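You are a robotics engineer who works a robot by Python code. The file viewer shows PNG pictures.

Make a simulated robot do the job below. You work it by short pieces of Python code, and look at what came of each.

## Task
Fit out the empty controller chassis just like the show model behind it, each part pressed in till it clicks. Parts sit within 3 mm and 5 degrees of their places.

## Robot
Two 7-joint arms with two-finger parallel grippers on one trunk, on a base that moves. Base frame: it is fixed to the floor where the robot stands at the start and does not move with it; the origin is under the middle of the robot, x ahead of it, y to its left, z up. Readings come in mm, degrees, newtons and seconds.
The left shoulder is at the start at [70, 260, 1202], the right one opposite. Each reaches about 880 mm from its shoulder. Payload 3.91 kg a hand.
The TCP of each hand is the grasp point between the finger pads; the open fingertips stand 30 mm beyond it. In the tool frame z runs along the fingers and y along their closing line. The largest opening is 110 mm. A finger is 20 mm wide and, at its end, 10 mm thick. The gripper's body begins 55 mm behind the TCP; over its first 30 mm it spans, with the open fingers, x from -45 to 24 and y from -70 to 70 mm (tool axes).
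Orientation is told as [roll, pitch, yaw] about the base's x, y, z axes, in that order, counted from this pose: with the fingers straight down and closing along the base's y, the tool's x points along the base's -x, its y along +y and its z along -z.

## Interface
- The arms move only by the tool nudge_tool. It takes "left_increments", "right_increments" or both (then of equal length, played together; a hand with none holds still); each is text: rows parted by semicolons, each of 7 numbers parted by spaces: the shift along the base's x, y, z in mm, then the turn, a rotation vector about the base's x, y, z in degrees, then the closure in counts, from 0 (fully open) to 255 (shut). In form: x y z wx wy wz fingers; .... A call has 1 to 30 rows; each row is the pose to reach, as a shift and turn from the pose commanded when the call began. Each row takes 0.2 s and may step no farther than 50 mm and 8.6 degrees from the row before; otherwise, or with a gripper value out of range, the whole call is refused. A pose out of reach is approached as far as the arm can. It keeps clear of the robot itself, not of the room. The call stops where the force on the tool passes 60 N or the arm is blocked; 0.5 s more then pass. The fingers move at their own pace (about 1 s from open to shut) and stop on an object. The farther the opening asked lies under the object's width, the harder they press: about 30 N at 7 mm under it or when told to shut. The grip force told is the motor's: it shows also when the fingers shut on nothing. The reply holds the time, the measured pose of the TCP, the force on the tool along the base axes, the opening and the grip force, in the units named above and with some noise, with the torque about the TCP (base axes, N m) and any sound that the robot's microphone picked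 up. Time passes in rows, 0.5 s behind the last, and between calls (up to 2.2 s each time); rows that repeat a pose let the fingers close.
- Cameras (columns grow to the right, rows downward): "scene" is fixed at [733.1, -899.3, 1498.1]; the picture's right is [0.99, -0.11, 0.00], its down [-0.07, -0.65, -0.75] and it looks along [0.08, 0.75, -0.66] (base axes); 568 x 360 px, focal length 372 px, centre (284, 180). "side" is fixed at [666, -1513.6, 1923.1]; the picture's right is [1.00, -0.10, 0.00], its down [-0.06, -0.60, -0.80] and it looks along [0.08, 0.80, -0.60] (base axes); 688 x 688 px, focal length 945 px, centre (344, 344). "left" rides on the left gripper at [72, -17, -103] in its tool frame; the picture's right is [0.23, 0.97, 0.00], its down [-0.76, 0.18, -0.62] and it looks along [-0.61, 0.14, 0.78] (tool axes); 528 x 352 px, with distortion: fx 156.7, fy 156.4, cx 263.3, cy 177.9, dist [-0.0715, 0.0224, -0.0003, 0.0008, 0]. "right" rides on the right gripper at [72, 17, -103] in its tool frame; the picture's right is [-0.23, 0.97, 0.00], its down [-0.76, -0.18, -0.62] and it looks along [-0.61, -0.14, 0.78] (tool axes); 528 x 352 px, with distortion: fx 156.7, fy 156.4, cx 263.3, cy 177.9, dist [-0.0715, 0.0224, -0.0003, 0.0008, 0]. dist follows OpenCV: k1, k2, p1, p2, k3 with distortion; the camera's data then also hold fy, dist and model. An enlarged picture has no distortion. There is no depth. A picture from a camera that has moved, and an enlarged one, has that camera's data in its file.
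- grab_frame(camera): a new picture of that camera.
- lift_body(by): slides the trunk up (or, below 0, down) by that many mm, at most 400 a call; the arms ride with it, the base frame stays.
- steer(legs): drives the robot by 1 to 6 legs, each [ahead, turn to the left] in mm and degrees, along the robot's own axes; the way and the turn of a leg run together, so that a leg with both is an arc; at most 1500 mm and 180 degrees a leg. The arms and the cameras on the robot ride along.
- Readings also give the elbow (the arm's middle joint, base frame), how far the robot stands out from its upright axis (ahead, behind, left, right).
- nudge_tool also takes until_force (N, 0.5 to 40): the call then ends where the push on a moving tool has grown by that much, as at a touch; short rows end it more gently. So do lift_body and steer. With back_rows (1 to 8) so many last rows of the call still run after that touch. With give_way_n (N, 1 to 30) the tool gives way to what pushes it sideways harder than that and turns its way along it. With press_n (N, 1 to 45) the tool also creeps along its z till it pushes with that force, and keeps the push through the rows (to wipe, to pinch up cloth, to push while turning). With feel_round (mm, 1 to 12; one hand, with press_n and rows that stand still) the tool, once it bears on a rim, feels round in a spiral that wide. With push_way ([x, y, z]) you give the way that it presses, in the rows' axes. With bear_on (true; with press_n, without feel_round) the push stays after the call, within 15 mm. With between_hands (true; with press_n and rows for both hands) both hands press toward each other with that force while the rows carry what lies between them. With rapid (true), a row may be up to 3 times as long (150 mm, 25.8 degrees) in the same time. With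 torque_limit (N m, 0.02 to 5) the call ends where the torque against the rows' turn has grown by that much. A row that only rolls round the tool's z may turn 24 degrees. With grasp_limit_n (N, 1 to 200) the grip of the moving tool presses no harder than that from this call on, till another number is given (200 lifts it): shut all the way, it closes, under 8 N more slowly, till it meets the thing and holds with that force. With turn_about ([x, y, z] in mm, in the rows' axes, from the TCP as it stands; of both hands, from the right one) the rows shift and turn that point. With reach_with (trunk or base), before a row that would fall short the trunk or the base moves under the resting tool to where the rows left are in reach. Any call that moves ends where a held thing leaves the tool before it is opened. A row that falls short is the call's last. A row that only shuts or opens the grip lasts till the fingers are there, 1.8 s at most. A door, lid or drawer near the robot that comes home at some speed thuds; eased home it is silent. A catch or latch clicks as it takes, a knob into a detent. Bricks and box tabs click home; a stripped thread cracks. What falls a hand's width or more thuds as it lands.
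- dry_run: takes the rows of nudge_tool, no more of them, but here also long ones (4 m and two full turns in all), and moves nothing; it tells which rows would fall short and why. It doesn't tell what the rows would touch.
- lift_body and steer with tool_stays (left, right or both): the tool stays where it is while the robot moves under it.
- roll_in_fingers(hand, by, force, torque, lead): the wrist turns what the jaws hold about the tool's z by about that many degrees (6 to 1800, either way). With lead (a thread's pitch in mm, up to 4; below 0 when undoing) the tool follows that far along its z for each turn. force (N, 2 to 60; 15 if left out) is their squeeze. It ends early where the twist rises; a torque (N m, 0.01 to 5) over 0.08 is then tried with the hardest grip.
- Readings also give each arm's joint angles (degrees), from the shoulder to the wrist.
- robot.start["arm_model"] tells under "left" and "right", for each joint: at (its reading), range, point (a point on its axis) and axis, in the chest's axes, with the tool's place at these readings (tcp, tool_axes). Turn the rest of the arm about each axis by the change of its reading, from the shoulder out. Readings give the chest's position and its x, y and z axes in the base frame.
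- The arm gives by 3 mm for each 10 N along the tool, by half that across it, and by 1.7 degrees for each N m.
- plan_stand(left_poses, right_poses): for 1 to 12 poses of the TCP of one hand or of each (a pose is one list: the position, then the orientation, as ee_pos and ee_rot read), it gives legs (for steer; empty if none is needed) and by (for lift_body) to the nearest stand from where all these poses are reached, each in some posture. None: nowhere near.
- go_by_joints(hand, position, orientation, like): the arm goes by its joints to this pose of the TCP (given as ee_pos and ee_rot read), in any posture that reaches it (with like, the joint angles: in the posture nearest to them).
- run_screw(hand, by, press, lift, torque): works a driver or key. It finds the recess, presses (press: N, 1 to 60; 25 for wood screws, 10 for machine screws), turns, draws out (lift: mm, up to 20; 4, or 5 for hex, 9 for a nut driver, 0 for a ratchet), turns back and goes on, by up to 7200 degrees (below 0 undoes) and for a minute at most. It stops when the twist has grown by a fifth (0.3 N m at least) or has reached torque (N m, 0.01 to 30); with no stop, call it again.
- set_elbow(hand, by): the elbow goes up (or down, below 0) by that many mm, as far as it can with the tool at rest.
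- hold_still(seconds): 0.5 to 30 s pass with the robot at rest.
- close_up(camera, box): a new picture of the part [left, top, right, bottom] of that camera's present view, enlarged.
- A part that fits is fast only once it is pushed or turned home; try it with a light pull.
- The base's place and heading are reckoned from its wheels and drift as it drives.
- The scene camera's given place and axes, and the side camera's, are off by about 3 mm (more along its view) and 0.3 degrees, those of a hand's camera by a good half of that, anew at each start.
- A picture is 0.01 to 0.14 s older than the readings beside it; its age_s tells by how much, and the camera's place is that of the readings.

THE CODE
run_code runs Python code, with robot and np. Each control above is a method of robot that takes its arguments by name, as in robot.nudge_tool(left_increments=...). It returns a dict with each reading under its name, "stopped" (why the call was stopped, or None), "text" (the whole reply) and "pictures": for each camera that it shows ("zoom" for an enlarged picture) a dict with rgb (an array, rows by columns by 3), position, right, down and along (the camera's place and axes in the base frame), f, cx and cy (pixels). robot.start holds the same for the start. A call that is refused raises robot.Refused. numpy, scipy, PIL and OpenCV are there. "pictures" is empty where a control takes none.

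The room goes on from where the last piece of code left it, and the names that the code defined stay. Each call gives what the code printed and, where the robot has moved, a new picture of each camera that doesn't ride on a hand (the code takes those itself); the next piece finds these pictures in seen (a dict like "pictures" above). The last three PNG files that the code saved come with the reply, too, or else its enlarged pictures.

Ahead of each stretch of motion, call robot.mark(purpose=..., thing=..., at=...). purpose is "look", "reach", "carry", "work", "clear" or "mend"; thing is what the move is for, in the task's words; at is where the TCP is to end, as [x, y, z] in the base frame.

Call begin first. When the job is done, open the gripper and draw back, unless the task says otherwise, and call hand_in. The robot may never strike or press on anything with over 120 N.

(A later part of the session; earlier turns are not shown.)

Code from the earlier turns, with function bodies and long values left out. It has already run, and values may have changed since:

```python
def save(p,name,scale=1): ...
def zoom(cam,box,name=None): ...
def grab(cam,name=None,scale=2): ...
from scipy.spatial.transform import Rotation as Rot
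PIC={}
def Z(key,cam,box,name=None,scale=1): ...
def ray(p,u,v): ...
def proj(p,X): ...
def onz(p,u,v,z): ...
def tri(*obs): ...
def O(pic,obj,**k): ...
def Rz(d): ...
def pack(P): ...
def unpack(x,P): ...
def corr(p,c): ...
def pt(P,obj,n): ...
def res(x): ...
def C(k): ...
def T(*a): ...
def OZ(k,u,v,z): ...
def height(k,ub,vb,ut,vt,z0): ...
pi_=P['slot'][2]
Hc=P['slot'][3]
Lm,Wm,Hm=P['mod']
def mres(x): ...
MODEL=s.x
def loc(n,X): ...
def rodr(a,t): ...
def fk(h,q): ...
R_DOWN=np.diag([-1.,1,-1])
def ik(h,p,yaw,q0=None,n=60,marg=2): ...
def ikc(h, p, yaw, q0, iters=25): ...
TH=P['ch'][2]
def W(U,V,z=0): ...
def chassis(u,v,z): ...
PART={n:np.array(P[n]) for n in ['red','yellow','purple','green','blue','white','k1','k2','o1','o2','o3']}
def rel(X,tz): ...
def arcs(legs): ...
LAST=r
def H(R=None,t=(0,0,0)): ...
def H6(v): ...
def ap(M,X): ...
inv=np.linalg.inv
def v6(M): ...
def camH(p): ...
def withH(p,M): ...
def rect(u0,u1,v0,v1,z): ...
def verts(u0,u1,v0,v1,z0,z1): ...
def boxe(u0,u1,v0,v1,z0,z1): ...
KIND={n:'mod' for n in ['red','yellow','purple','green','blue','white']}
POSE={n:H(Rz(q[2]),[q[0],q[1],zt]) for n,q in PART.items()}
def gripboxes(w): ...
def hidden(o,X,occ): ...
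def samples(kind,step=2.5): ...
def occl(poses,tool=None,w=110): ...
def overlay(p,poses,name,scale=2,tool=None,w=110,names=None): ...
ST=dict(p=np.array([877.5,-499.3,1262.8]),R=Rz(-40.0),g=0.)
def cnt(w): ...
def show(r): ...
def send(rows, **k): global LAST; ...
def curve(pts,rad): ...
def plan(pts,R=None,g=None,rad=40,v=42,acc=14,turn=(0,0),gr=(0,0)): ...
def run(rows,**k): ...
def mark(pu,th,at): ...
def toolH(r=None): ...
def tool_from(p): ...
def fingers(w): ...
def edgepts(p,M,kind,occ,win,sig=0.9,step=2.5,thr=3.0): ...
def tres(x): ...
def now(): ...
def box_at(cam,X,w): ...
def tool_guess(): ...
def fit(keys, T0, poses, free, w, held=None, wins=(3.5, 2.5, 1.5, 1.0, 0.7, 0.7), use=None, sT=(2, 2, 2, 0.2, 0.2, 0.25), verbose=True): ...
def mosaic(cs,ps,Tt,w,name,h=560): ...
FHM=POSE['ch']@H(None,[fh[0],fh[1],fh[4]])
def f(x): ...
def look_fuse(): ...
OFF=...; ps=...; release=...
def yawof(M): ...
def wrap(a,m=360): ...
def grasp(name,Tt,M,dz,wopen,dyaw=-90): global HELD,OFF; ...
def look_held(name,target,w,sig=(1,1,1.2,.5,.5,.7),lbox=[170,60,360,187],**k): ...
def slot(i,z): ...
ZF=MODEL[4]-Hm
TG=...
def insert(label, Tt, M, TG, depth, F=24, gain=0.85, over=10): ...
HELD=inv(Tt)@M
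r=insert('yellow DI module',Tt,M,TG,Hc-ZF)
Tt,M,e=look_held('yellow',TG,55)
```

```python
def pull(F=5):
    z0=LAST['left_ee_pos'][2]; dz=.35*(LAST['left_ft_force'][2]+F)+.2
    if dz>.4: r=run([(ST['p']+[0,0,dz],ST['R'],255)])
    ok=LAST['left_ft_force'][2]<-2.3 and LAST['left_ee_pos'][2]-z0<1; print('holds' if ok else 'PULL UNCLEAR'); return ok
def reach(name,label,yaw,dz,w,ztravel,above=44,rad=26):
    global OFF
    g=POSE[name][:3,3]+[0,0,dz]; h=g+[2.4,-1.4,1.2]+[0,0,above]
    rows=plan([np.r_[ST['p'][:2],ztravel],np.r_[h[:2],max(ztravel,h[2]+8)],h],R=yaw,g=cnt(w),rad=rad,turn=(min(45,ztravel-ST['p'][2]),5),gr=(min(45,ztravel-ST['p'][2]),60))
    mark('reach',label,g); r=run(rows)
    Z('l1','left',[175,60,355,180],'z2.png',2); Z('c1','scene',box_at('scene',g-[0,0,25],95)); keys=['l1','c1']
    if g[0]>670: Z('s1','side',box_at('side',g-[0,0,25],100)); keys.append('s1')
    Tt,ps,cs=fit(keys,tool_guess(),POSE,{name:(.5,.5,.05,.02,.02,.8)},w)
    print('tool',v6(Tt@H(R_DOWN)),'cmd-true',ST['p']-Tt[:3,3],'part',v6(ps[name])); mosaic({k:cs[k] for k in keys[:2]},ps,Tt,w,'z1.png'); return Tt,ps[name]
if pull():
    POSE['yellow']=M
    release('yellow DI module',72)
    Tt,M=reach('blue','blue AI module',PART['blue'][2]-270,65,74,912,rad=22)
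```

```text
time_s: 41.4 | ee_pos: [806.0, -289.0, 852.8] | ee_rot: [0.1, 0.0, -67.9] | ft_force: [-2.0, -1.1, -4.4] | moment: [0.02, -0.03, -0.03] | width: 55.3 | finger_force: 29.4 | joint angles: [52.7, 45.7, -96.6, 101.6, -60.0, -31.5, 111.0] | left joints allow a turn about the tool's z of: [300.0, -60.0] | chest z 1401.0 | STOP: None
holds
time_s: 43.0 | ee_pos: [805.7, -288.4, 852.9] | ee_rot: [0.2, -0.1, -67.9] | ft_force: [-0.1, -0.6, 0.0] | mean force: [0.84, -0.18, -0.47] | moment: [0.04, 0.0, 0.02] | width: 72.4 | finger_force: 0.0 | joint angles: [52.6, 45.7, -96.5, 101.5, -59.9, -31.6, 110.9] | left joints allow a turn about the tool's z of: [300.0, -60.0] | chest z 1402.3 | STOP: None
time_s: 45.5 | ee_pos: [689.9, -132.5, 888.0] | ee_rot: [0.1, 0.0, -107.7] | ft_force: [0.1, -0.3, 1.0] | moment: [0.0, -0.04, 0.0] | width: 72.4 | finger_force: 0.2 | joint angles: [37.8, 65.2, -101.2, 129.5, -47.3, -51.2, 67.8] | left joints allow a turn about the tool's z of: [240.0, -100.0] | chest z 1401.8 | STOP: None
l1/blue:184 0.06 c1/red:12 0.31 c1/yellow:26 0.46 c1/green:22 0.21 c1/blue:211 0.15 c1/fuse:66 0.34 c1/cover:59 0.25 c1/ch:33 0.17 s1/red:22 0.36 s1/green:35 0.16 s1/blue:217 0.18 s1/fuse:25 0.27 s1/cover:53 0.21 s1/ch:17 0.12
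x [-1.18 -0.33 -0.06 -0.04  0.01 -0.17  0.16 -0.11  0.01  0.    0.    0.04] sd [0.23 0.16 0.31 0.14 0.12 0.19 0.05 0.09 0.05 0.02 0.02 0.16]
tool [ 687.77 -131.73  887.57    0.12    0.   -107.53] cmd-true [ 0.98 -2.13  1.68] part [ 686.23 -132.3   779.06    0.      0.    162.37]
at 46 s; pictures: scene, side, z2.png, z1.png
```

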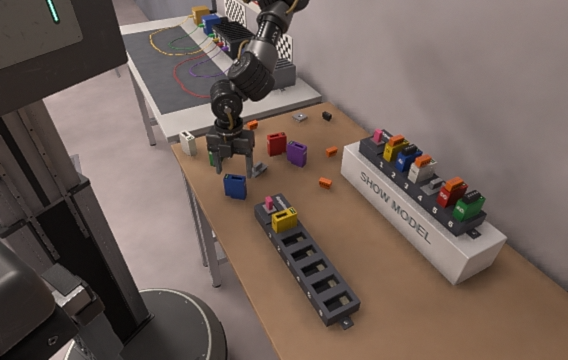

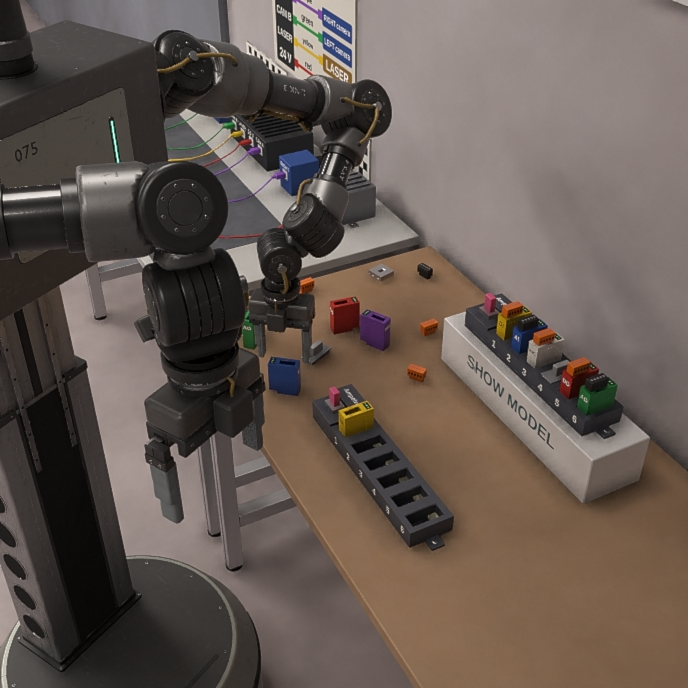

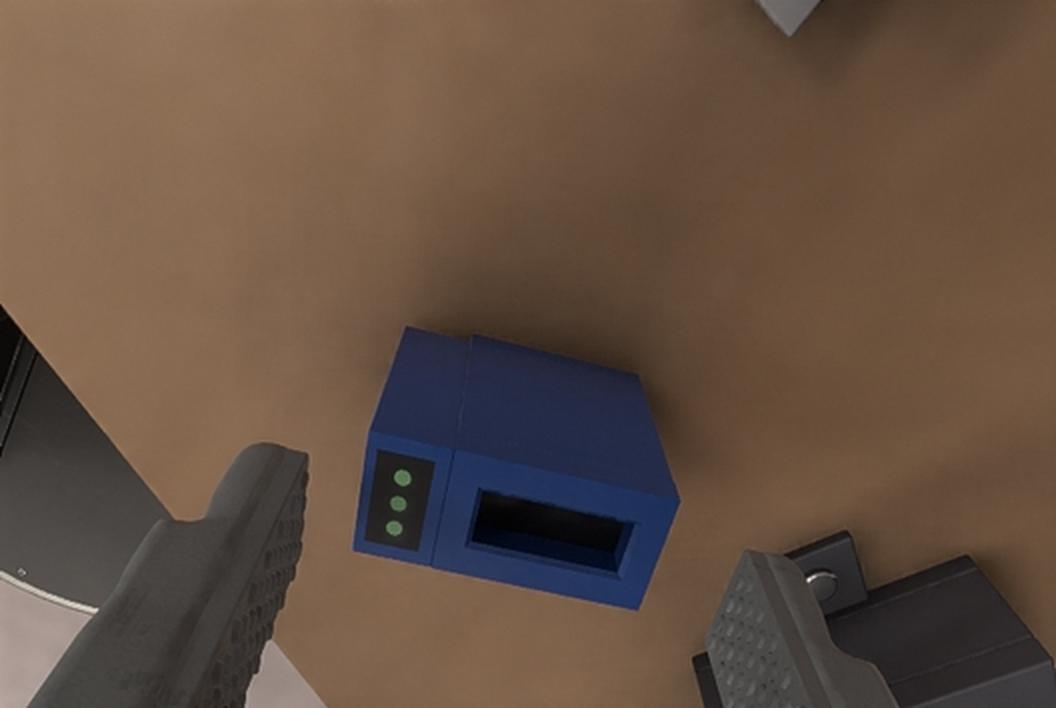

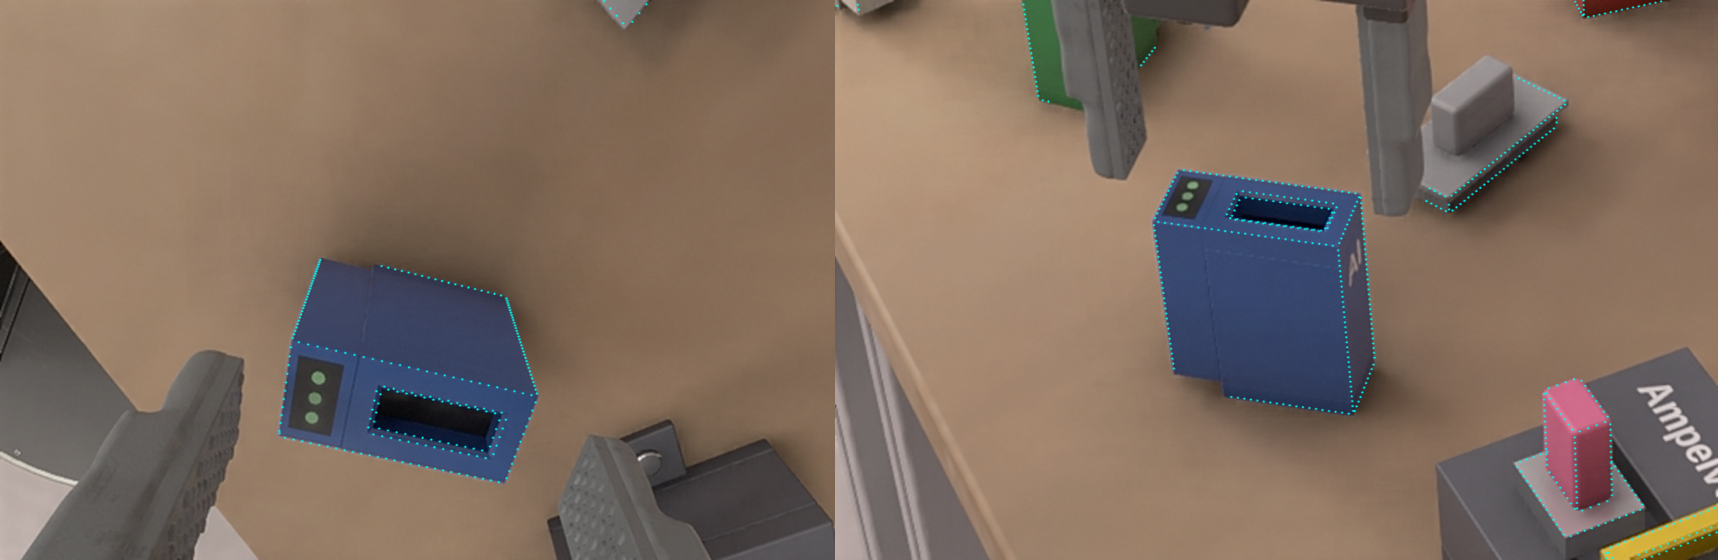

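```python
def carry(label,TG,depth,ztravel,off,rad=32,gap=5,t0=50):
    Tg=TG@inv(HELD); h=Tg[:3,3]+[0,0,depth+gap]+off; yaw=yawof(Tg@H(R_DOWN))
    rows=plan([np.r_[ST['p'][:2],ztravel],np.r_[h[:2],ztravel],h],R=yaw,rad=rad,turn=(t0,(ztravel-h[2])*.7))
    mark('carry',label,Tg[:3,3]); return run(rows)
r=grasp('blue',Tt,M,65,68)
if 50<r['left_width']<58:
    TG=slot(2,ZF)
    r=carry('blue AI module',TG,Hc-ZF,943,[2.0,-1.6,1.6],t0=25)
    Tt,M,e=look_held('blue',TG,55)
    save(PIC['l1'],'z2.png',2); save(PIC['s1'],'z3.png',1.5)
```

```text
corr [ -1.54  -0.57 -43.51] -0.09375135602999762
time_s: 48.0 | ee_pos: [686.2, -132.0, 844.4] | ee_rot: [0.0, 0.0, -107.6] | ft_force: [0.1, -1.1, 0.6] | moment: [-0.01, 0.0, 0.01] | width: 55.4 | finger_force: 29.7 | joint angles: [32.2, 62.4, -100.7, 121.3, -37.1, -50.3, 57.9] | left joints allow a turn about the tool's z of: [230.0, -110.0] | chest z 1401.8 | STOP: None
time_s: 52.8 | ee_pos: [822.4, -330.5, 884.1] | ee_rot: [-0.1, 0.2, 111.9] | ft_force: [0.6, -0.8, 0.1] | moment: [0.01, 0.0, -0.02] | width: 55.4 | finger_force: 30.1 | joint angles: [62.6, 41.3, -102.9, 100.4, -61.9, -25.7, -63.1] | left joints allow a turn about the tool's z of: [120.0, -240.0] | chest z 1402.3 | STOP: None
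l1/yellow:15 0.11 l1/blue:157 0.13 l1/ch:215 0.10 s1/yellow:39 0.54 s1/blue:168 0.13 s1/fuse:10 0.27 s1/ch:440 0.23 c1/yellow:22 0.50 c1/blue:164 0.17 c1/ch:332 0.31
x [ 0.57  0.92  0.44 -0.02  0.3  -0.1  -0.2  -0.96  0.18 -0.1   0.23 -0.78] sd [0.16 0.16 0.19 0.13 0.11 0.11 0.13 0.15 0.22 0.12 0.14 0.17]
tool [ 822.25 -329.86  882.28   -0.17    0.52  111.96] cmd-true [ 1.75 -2.25  0.96]
PART vs target [ 0.6  -1.03 31.06 -0.61 -0.06 -0.52]
at 53 s; pictures: scene, side, z1.png, z2.png, z3.png
```

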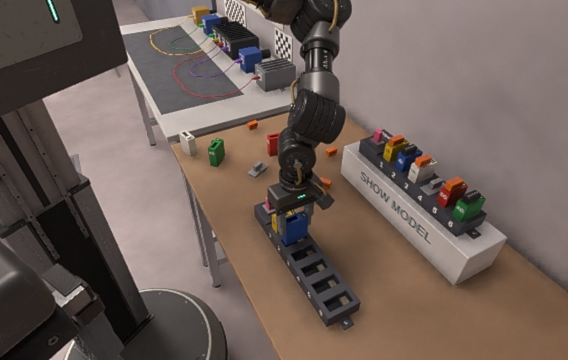

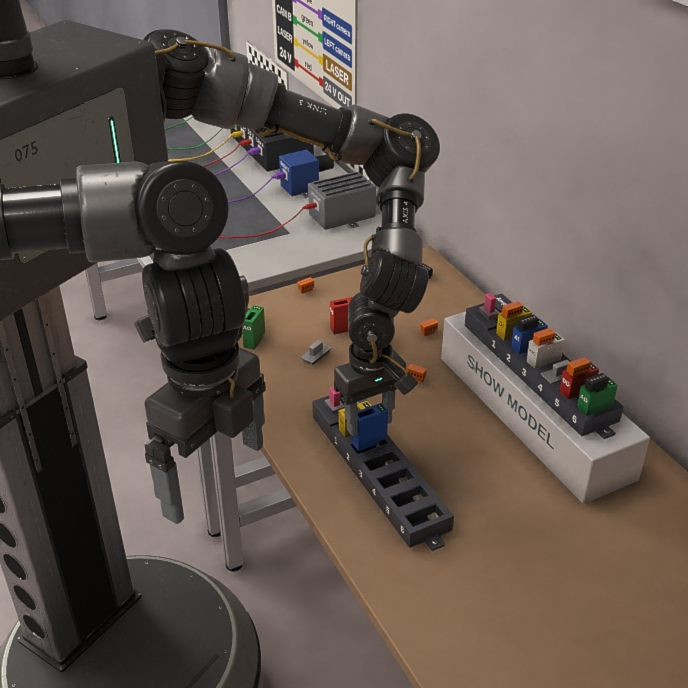

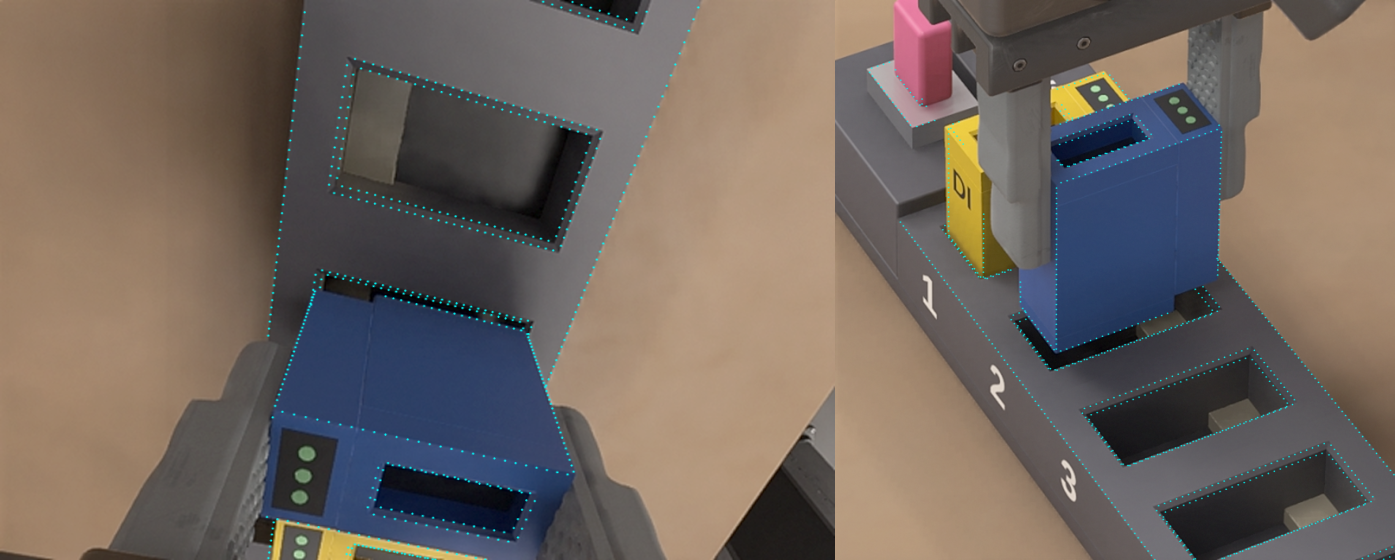

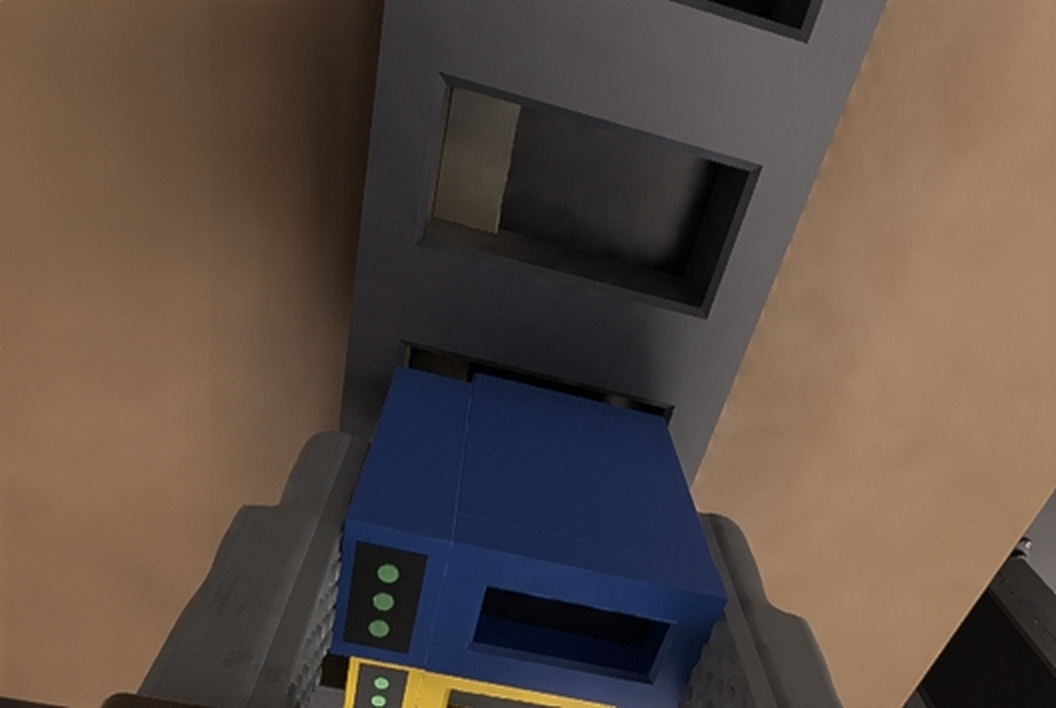

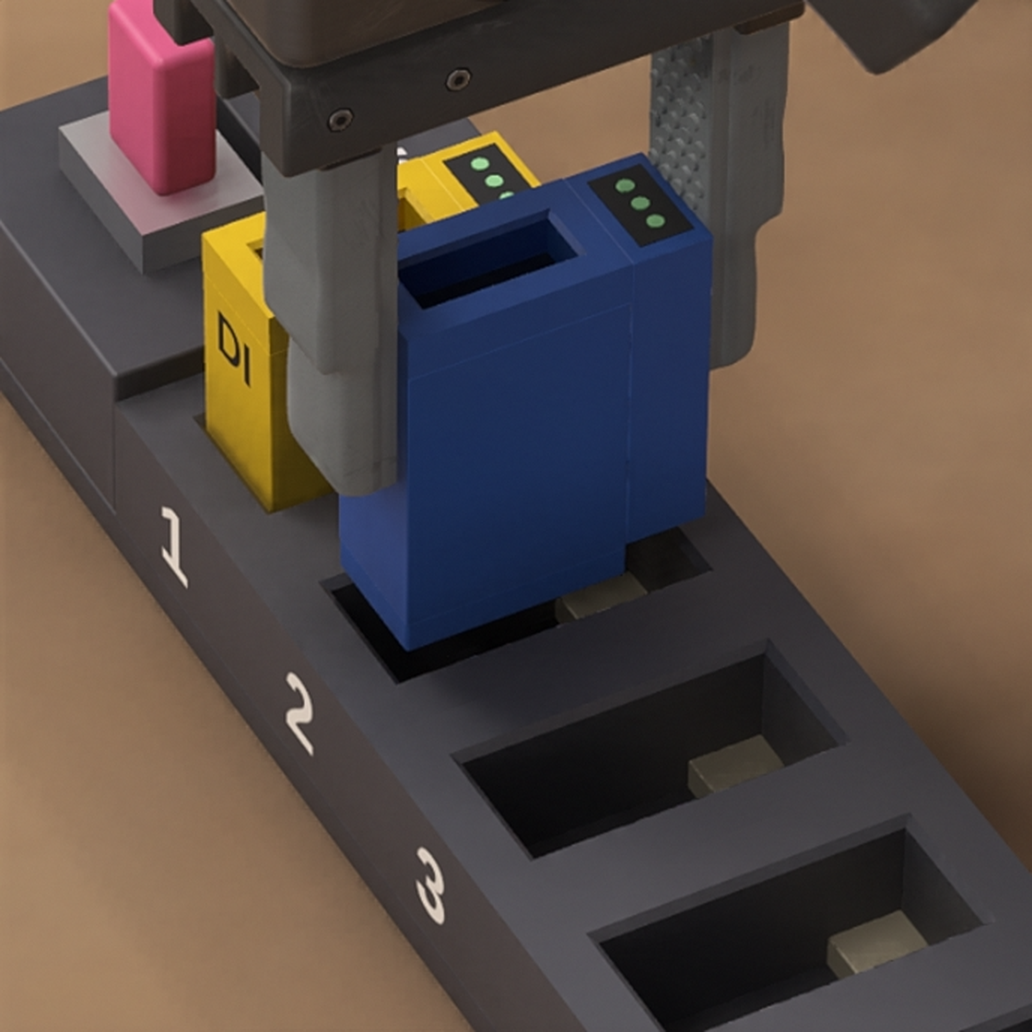

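```python
HELD=inv(Tt)@M
r=insert('blue AI module',Tt,M,TG,Hc-ZF)
Tt,M,e=look_held('blue',TG,55)
def reach(name,label,yaw,dz,w,ztravel,above=44,rad=24,via=[]):
    g=POSE[name][:3,3]+[0,0,dz]; h=g+[1.9,-1.6,1.4]+[0,0,above]; ze=max(ztravel-10,h[2]+10)
    pts=[np.r_[ST['p'][:2],ztravel]]+bend(np.r_[ST['p'][:2],ztravel],via,np.r_[h[:2],ze])+[np.r_[h[:2],ze],h]
    rows=plan(pts,R=yaw,g=cnt(w),rad=rad,turn=(min(45,ztravel-ST['p'][2]),5),gr=(min(45,ztravel-ST['p'][2]),60))
    check(rows); mark('reach',label,g); r=run(rows)
    Z('l1','left',[175,60,355,180],'z2.png',2); Z('c1','scene',box_at('scene',g-[0,0,25],95)); keys=['l1','c1']
    if g[0]>670: Z('s1','side',box_at('side',g-[0,0,25],100)); keys.append('s1')
    Tt,ps,cs=fit(keys,tool_guess(),POSE,{name:(.5,.5,.05,.02,.02,.8)},w)
    print('tool',v6(Tt@H(R_DOWN)),'cmd-true',ST['p']-Tt[:3,3],'part',v6(ps[name])); mosaic({k:cs[k] for k in keys[:2]},ps,Tt,w,'z1.png'); return Tt,ps[name]
def bend(a,via,b):
    if not len(via): return []
    c=2*np.r_[via,(a[2]+b[2])/2]-(a+b)/2
    return [(1-t)**2*a+2*t*(1-t)*c+t*t*b for t in np.linspace(.15,.85,8)]
def check(rows):
    rr=rows[::-1][::2][::-1] if len(rows)>30 else rows
    txt=';'.join(' '.join('%.2f'%v for v in [*(p-ST['p']),*np.degrees(Rot.from_matrix(R@ST['R'].T).as_rotvec())])+' %d'%round(g) for p,R,g in rr)
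    t=robot.dry_run(left_increments=txt)['text']; assert t.startswith('every row'),t
def carry(label,TG,depth,ztravel,off,rad=32,gap=5,t0=50,via=[]):
    Tg=TG@inv(HELD); h=Tg[:3,3]+[0,0,depth+gap]+off; yaw=yawof(Tg@H(R_DOWN))+.4
    a,b=np.r_[ST['p'][:2],ztravel],np.r_[h[:2],ztravel]
    rows=plan([a]+bend(a,via,b)+[b,h],R=yaw,rad=rad,turn=(t0,(ztravel-h[2])*.7))
    check(rows); mark('carry',label,Tg[:3,3]); return run(rows)
if 'snap' in r['text'] and abs(e[2])<1 and pull():
    POSE['blue']=TG@H(None,[0,0,.2]); POSE['yellow']=slot(1,ZF+.2)
    release('blue AI module',72)
    Tt,M=reach('white','white ENC module',PART['white'][2]-90,65,72,914,via=[730,-80])
```

```text
gap 5.833785406016361
time_s: 56.3 | ee_pos: [824.0, -331.6, 853.3] | ee_rot: [0.1, -0.6, 112.4] | ft_force: [-0.3, 1.6, 2.8] | moment: [0.03, 0.09, 0.02] | width: 55.4 | finger_force: 29.1 | joint angles: [59.6, 39.3, -103.2, 94.3, -58.6, -25.0, -66.9] | left joints allow a turn about the tool's z of: [120.0, -250.0] | heard: snap | stopped in row 15 (left hand): the force on the tool changed by as much as was asked; the commanded pose now lies on the row's line, as far along as the tool got | chest z 1400.7 | STOP: stopped in row 15 (left hand): the force on the tool changed by as much as was asked; the commanded pose now lies on the row's line, as far along as the tool got
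l1/yellow:5 0.30 l1/blue:128 0.08 l1/ch:215 0.10 s1/yellow:10 0.59 s1/blue:122 0.12 s1/ch:384 0.24 c1/blue:121 0.16 c1/ch:276 0.29
x [ 0.29  1.34  0.88  0.09  0.01 -0.01  0.21  0.4   0.32  0.47 -0.28 -0.14] sd [0.14 0.14 0.21 0.16 0.16 0.11 0.2  0.27 0.23 0.24 0.21 0.2 ]
tool [ 821.99 -330.56  851.7    -0.     -0.59  112.4 ] cmd-true [ 1.4  -1.3   0.68]
PART vs target [ 0.12  0.06  0.78  0.96 -0.15 -0.22]
time_s: 56.8 | ee_pos: [823.9, -331.6, 853.4] | ee_rot: [0.0, -0.6, 112.4] | ft_force: [-1.2, 0.8, -4.3] | moment: [0.03, 0.0, 0.04] | width: 55.4 | finger_force: 29.8 | joint angles: [59.6, 39.4, -103.2, 94.8, -58.7, -25.4, -66.6] | left joints allow a turn about the tool's z of: [120.0, -250.0] | chest z 1400.7 | STOP: None
holds
time_s: 58.4 | ee_pos: [822.5, -330.9, 853.6] | ee_rot: [0.0, -0.4, 112.5] | ft_force: [0.9, -0.3, 0.2] | mean force: [0.74, 0.41, -0.63] | moment: [0.0, -0.01, 0.0] | width: 72.5 | finger_force: 0.1 | joint angles: [59.6, 39.4, -103.2, 94.8, -58.6, -25.5, -66.6] | left joints allow a turn about the tool's z of: [120.0, -250.0] | chest z 1402.1 | STOP: None
time_s: 62.4 | ee_pos: [541.6, 83.4, 890.1] | ee_rot: [-0.2, -0.2, -145.8] | ft_force: [1.3, -0.8, 0.0] | moment: [-0.03, 0.02, -0.02] | width: 72.5 | finger_force: 0.2 | joint angles: [-5.9, 73.2, -123.0, 122.0, 51.5, -39.7, -43.2] | left joints allow a turn about the tool's z of: [130.0, -210.0] | chest z 1402.1 | STOP: None
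l1/green:56 0.05 l1/white:184 0.15 l1/k1:41 0.09 c1/green:215 0.29 c1/white:153 0.19 c1/k1:13 0.21
x [-0.97  0.15  0.39 -0.34  0.   -0.15 -0.26 -0.3   0.03 -0.    0.    0.25] sd [0.21 0.21 0.28 0.12 0.13 0.08 0.13 0.07 0.05 0.02 0.02 0.13]
tool [ 540.16   84.88  888.76    0.1    -0.17 -145.68] cmd-true [ 3.88 -1.72  0.68] part [541.74  84.8  779.07  -0.     0.   -55.45]
at 62 s; pictures: scene, side, z2.png, z1.png
```

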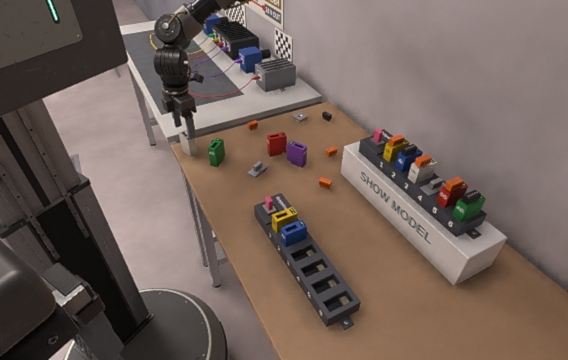

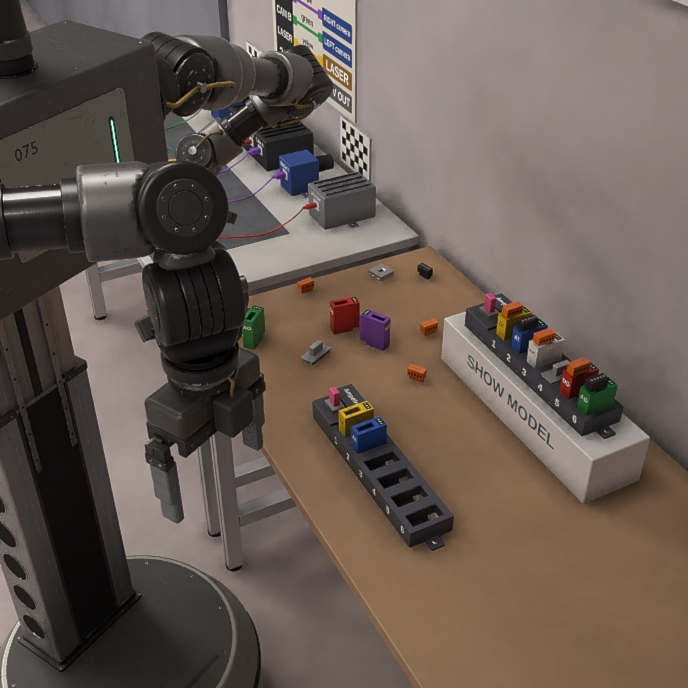

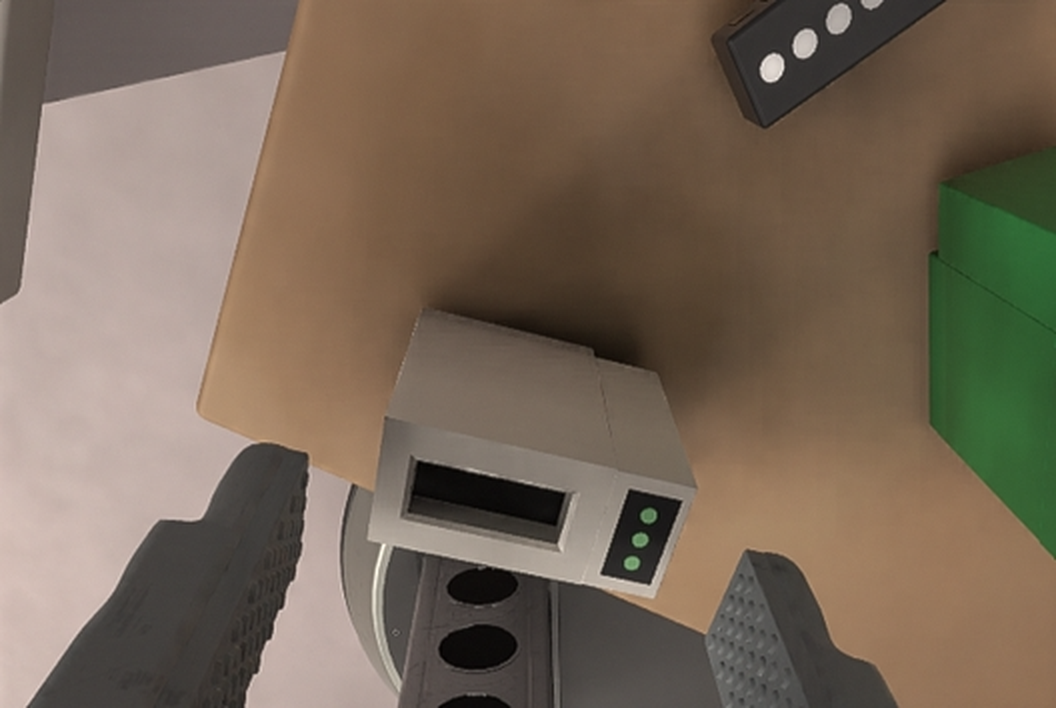

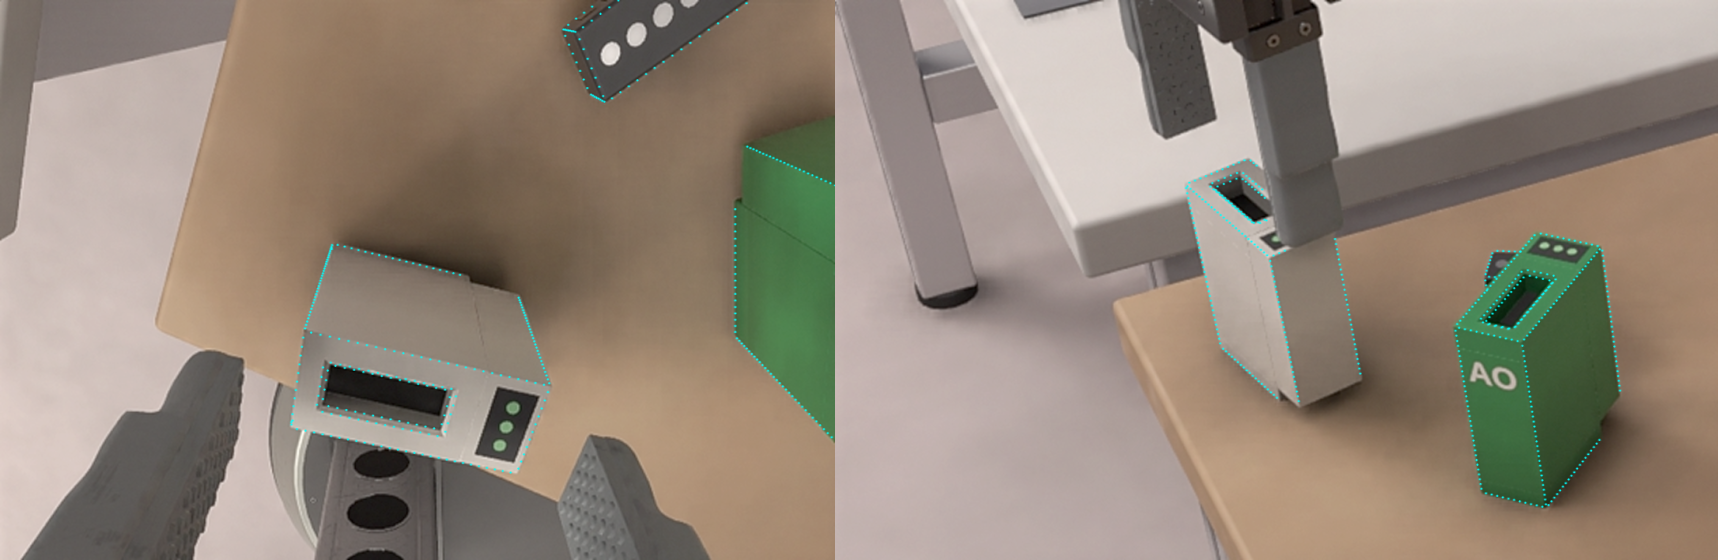

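```python
def verify(names,targets):
    for n,TGn in zip(names,targets):
        c=TGn[:3,3]+[0,0,45 if KIND[n]=='mod' else 10]; Z('s2','side',box_at('side',c,100)); Z('c2','scene',box_at('scene',c,95))
        _,p2,cs=fit(['s2','c2'],tool_guess(),POSE,{n:(.3,.3,2,.7,.7,.7)},LAST['left_width'],use=[n],wins=(2.5,1.5,1,.7,.7),verbose=False)
        print(n,'vs target',v6(inv(TGn)@p2[n]))
verify(['yellow','blue'],[slot(1,ZF),slot(2,ZF)])
def insert(label,Tt,M,TG,depth,F=24,gain=.8,over=10):
    e=v6(inv(TG)@M); gap=e[2]-depth; print('gap',gap); assert np.abs(e[:2]).max()<4 and 1<gap<12 and np.abs(e[3:]).max()<3
    dR=Rot.from_rotvec(Rot.from_matrix(TG[:3,:3]@M[:3,:3].T).as_rotvec()*[.3,.3,.85]).as_matrix()
    arm=M[:3,3]-Tt[:3,3]; d=(TG[:3,3]-M[:3,3])*gain-(dR@arm-arm); d[2]=0
    zs=[max(gap-2,gap/2),gap,gap+2]; z=gap+2; end=e[2]
    while z<end+over-.5:
        z+=float(np.clip((end-5-z),2,5)); zs.append(z)
    mark('work',label,Tt[:3,3]+d-[0,0,end]); p0_=ST['p'].copy()
    r=run([(p0_+d-[0,0,z],dR@ST['R'],255) for z in zs],until_force=F)
    if r['stopped']: ST['p'][2]=r['left_ee_pos'][2]-.33*r['left_ft_force'][2]
    return r
r=grasp('white',Tt,M,65,68)
if 50<r['left_width']<58:
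    TG=slot(3,ZF)
    r=carry('white ENC module',TG,Hc-ZF,943,[2.0,-1.8,1.4],t0=60,via=[735,-95])
    Tt,M,e=look_held('white',TG,55)
    save(PIC['l1'],'z2.png',2); save(PIC['s1'],'z3.png',1.5)
```

```text
yellow vs target [-0.17  0.23  1.13  0.44 -0.76  0.1 ]
blue vs target [ 0.02  0.14  1.14  0.67 -0.92  0.03]
corr [  1.58  -0.08 -44.69] 0.2267274200772249
time_s: 64.8 | ee_pos: [543.1, 83.8, 844.4] | ee_rot: [-0.1, 0.0, -145.3] | ft_force: [0.2, -0.1, -0.1] | moment: [0.02, 0.02, -0.02] | width: 55.8 | finger_force: 30.4 | joint angles: [-3.8, 69.0, -121.0, 113.7, 43.8, -39.4, -34.1] | left joints allow a turn about the tool's z of: [140.0, -210.0] | chest z 1402.1 | STOP: None
time_s: 69.5 | ee_pos: [841.0, -374.7, 882.8] | ee_rot: [-0.2, -0.1, -67.9] | ft_force: [-0.1, -0.3, -0.1] | moment: [0.02, 0.01, 0.02] | width: 55.8 | finger_force: 30.3 | joint angles: [62.4, 35.8, -98.3, 91.2, -64.9, -22.7, 114.1] | left joints allow a turn about the tool's z of: [300.0, -60.0] | chest z 1402.2 | STOP: None
l1/yellow:4 0.53 l1/blue:134 0.17 l1/white:144 0.14 l1/ch:194 0.08 s1/yellow:26 0.56 s1/blue:35 0.37 s1/white:162 0.19 s1/fuse:4 0.08 s1/ch:463 0.24 c1/yellow:14 0.50 c1/blue:16 0.29 c1/white:139 0.20 c1/ch:367 0.28
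x [-0.92 -0.17  1.17  0.18 -0.61  0.18 -0.16 -0.29  0.54  0.01  0.08 -0.35] sd [0.07 0.11 0.17 0.1  0.07 0.07 0.11 0.13 0.14 0.11 0.14 0.16]
tool [ 840.01 -374.31  881.53   -0.34   -0.72  -68.06] cmd-true [ 1.05 -0.83  1.51]
PART vs target [-0.14 -2.17 30.66 -0.55  0.53 -0.13]
at 70 s; pictures: scene, side, z1.png, z2.png, z3.png
```

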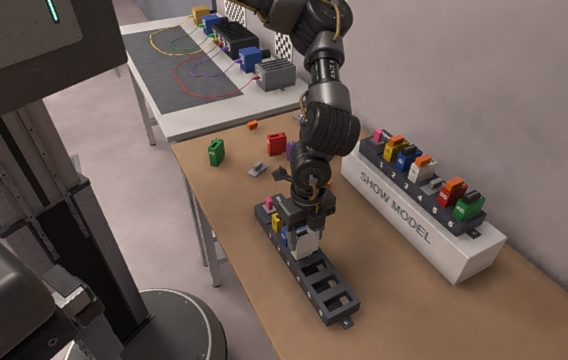

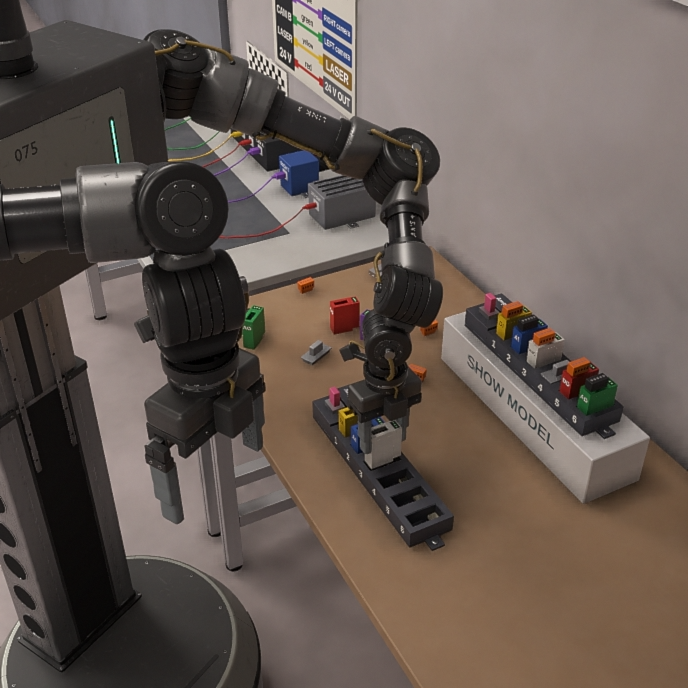

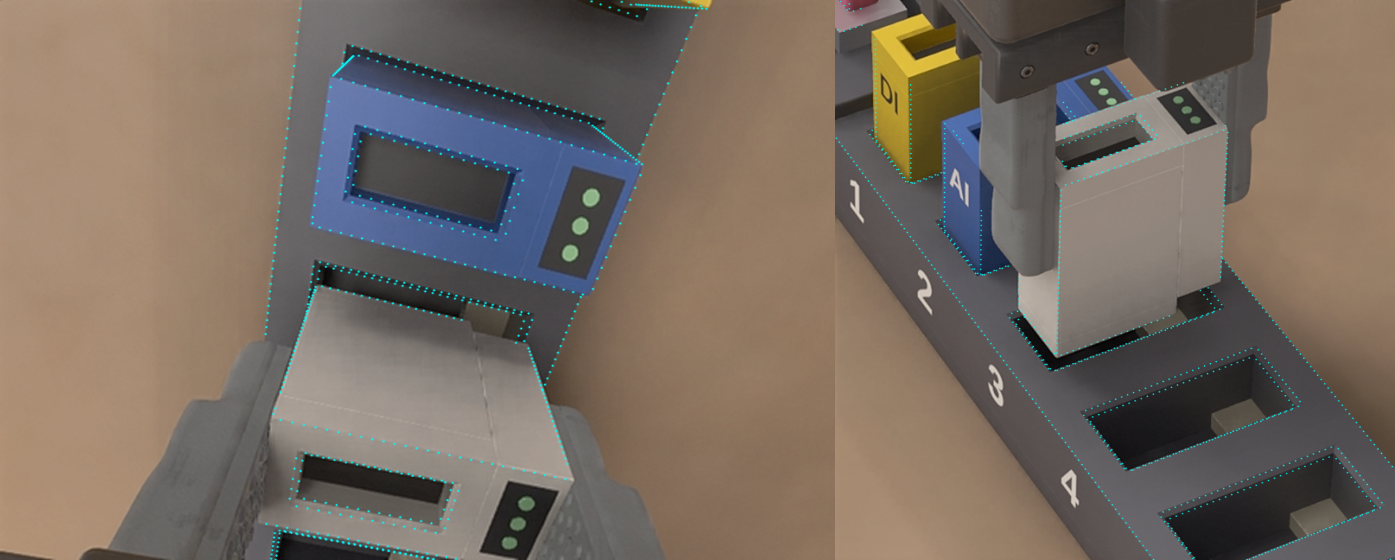

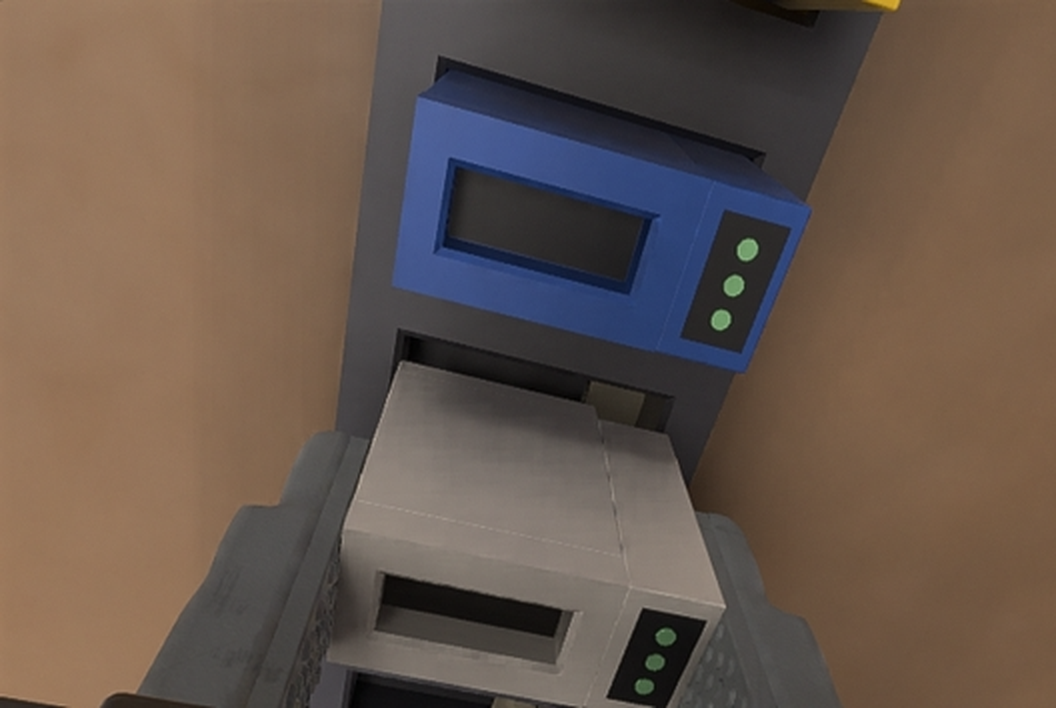

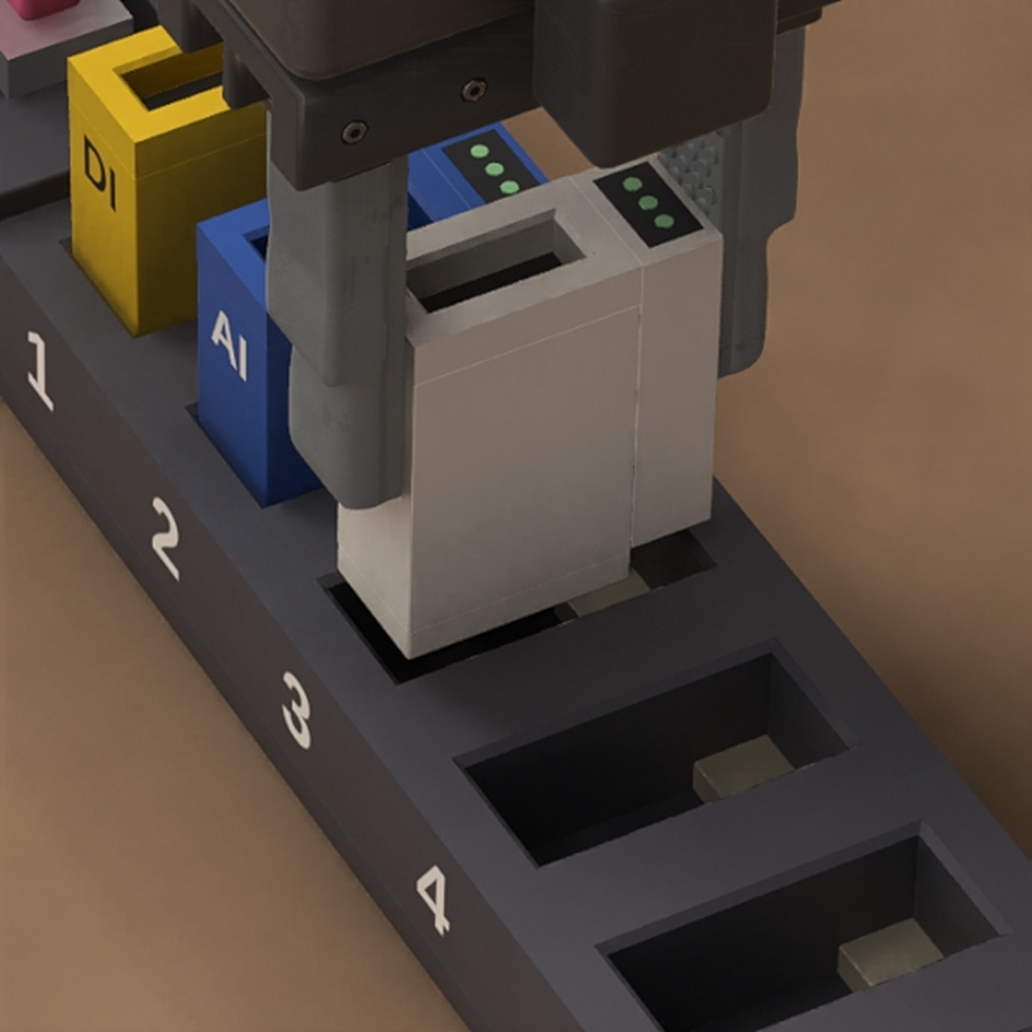

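```python
def look_held(name,target,w,nb=(),sig=(1,1,1.2,.5,.5,.7),lbox=[170,60,360,187],**k):
    Z('l1','left',lbox); c=target[:3,3]+[0,0,40 if KIND[name]=='mod' else 10]; Z('s1','side',box_at('side',c,100)); Z('c1','scene',box_at('scene',c,95))
    T0=tool_guess(); Tt,ps,cs=fit(['l1','s1','c1'],T0,{**POSE,name:T0@HELD},{name:sig,**{n:(.25,.25,.5,.5,.5,.3) for n in nb}},w,held=name,**k)
    for n in nb: POSE[n]=ps[n]; print(n,'in chassis',v6(inv(POSE['ch'])@ps[n]))
    e=v6(inv(target)@ps[name]); print('tool',v6(Tt@H(R_DOWN)),'cmd-true',ST['p']-Tt[:3,3]); print('PART vs target',e)
    mosaic({k:cs[k] for k in ('l1','s1')},ps,Tt,w,'z1.png'); return Tt,ps[name],e
Tt,M,e=look_held('white',TG,55,nb=['blue','yellow'])
```

```text
l1/blue:135 0.07 l1/white:142 0.14 l1/ch:186 0.07 s1/yellow:33 0.11 s1/blue:41 0.14 s1/white:159 0.18 s1/fuse:4 0.08 s1/ch:464 0.25 c1/yellow:13 0.12 c1/blue:13 0.09 c1/white:134 0.20 c1/ch:364 0.29
x [-1.22 -0.51  1.12 -0.05 -0.38  0.04 -0.17 -0.39  0.73 -0.16  0.15 -0.45 -0.28 -0.01  0.44  0.16 -0.35  0.22 -0.19  0.09 -0.01 -0.25 -0.53  0.19] sd [0.14 0.12 0.17 0.1  0.11 0.07 0.11 0.14 0.16 0.13 0.14 0.16 0.17 0.18 0.22 0.18 0.19 0.15 0.19 0.24 0.5  0.46 0.31 0.25]
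blue in chassis [ -0.28 -46.1    8.01   0.16  -0.35   0.22]
yellow in chassis [-0.19  0.09  7.56 -0.25 -0.53  0.19]
tool [ 839.81 -374.71  881.58   -0.1    -0.49  -67.93] cmd-true [ 1.25 -0.43  1.46]
PART vs target [-0.2  -2.31 30.9  -0.48  0.36 -0.09]
at 70 s; pictures: z1.png
```

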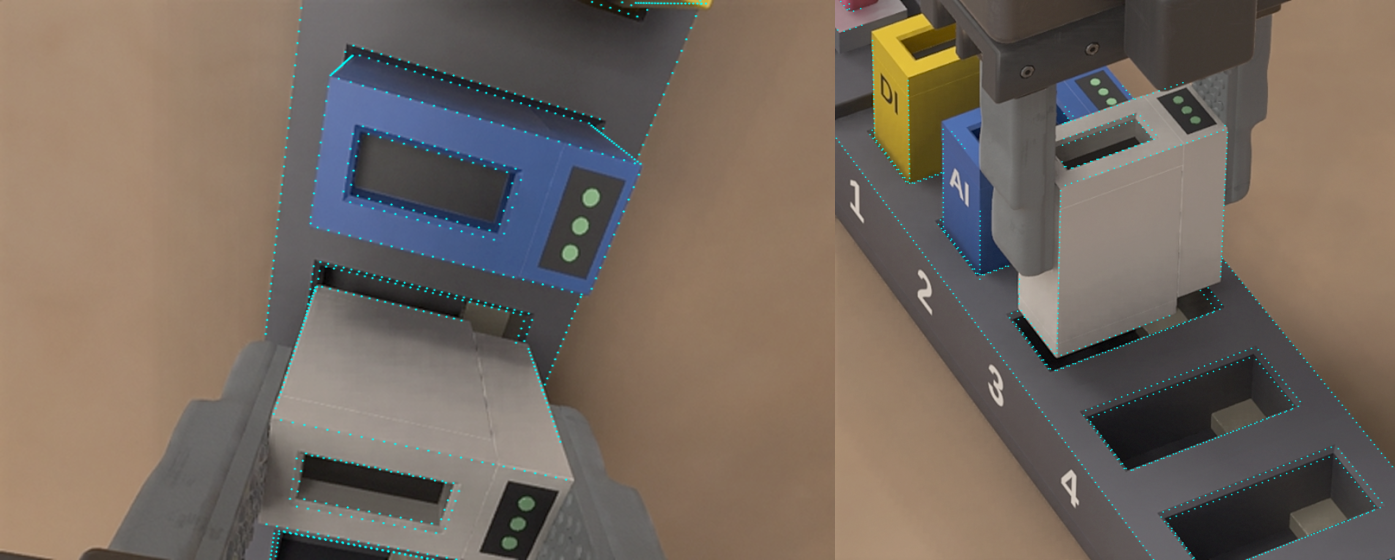

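```python
HELD=inv(Tt)@M
r=insert('white ENC module',Tt,M,TG,Hc-ZF,gain=.85)
Tt,M,e=look_held('white',TG,55,nb=['blue'])
if 'snap' in r['text'] and abs(e[2])<1.3 and pull():
    POSE['white']=TG@H6([-.2,0,.5,0,-.4,0])
    release('white ENC module',72)
    Tt,M=reach('cover','grey slot cover',PART['cover'][2]-180,43.5,32,914,above=28)
```

```text
gap 5.675010589770679
time_s: 73.2 | ee_pos: [841.6, -374.0, 851.5] | ee_rot: [0.1, 0.0, -67.8] | ft_force: [-0.1, 0.0, 1.9] | moment: [0.01, 0.09, -0.03] | width: 55.8 | finger_force: 29.9 | joint angles: [59.2, 34.4, -98.6, 85.9, -61.1, -23.0, 109.7] | left joints allow a turn about the tool's z of: [300.0, -70.0] | heard: snap | stopped in row 15 (left hand): the force on the tool changed by as much as was asked; the commanded pose now lies on the row's line, as far along as the tool got | chest z 1401.5 | STOP: stopped in row 15 (left hand): the force on the tool changed by as much as was asked; the commanded pose now lies on the row's line, as far along as the tool got
l1/yellow:15 0.56 l1/blue:139 0.07 l1/white:113 0.13 l1/ch:153 0.05 s1/yellow:6 0.09 s1/blue:5 0.14 s1/white:109 0.12 s1/fuse:4 0.07 s1/ch:401 0.23 c1/white:84 0.17 c1/ch:277 0.33
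x [-0.66 -0.97  1.14  0.08  0.02  0.02  0.05  0.31  0.45  0.11 -0.04 -0.28 -0.04 -0.03  0.1   0.14  0.09  0.13] sd [0.11 0.11 0.19 0.14 0.14 0.09 0.19 0.27 0.17 0.24 0.2  0.2  0.2  0.19 0.29 0.2  0.23 0.17]
blue in chassis [ -0.33 -46.13   8.11   0.3   -0.27   0.35]
tool [ 839.27 -373.11  850.35   -0.07    0.06  -67.83] cmd-true [ 1.16 -0.33  0.52]
PART vs target [-0.02  0.3   0.11  0.18  0.29 -0.27]
time_s: 73.7 | ee_pos: [841.6, -374.0, 851.5] | ee_rot: [0.0, 0.0, -67.8] | ft_force: [-2.9, -0.4, -4.1] | moment: [-0.01, 0.04, -0.01] | width: 55.8 | finger_force: 29.8 | joint angles: [59.2, 34.4, -98.6, 86.3, -61.2, -23.2, 109.9] | left joints allow a turn about the tool's z of: [300.0, -70.0] | chest z 1401.8 | STOP: None
holds
time_s: 74.7 | ee_pos: [842.0, -373.9, 851.4] | ee_rot: [0.0, 0.0, -67.8] | ft_force: [0.1, 0.0, -0.4] | mean force: [-0.29, -0.73, -1.12] | moment: [-0.04, 0.01, 0.0] | width: 72.7 | finger_force: 0.0 | joint angles: [59.1, 34.4, -98.5, 86.0, -61.1, -23.1, 109.7] | left joints allow a turn about the tool's z of: [300.0, -70.0] | chest z 1402.1 | STOP: None
time_s: 78.0 | ee_pos: [755.5, -37.1, 851.8] | ee_rot: [0.0, 0.0, -132.8] | ft_force: [-0.5, -0.4, 0.2] | moment: [-0.01, 0.02, -0.02] | width: 32.6 | finger_force: 0.0 | joint angles: [39.8, 76.9, -113.2, 114.2, -20.6, -32.9, 14.0] | left joints allow a turn about the tool's z of: [190.0, -160.0] | chest z 1400.9 | STOP: None
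l1/cover:59 0.13 c1/red:46 0.24 c1/purple:175 0.26 c1/green:174 0.32 c1/k1:11 0.24 c1/fuse:6 0.09 c1/cover:69 0.21 s1/red:57 0.10 s1/purple:34 0.26 s1/fuse:39 0.17 s1/cover:69 0.13
x [-2.91  0.87  3.73 -0.   -0.04  0.03 -0.22  0.19  0.   -0.   -0.    0.02] sd [0.31 0.26 0.59 0.2  0.2  0.21 0.12 0.09 0.05 0.02 0.02 0.22]
tool [ 752.26  -38.23  847.23   -0.05   -0.02 -132.9 ] cmd-true [2.44 2.33 4.71] part [752.51 -34.33 779.05  -0.    -0.    46.92]
at 78 s; pictures: scene, side, z2.png, z1.png
```

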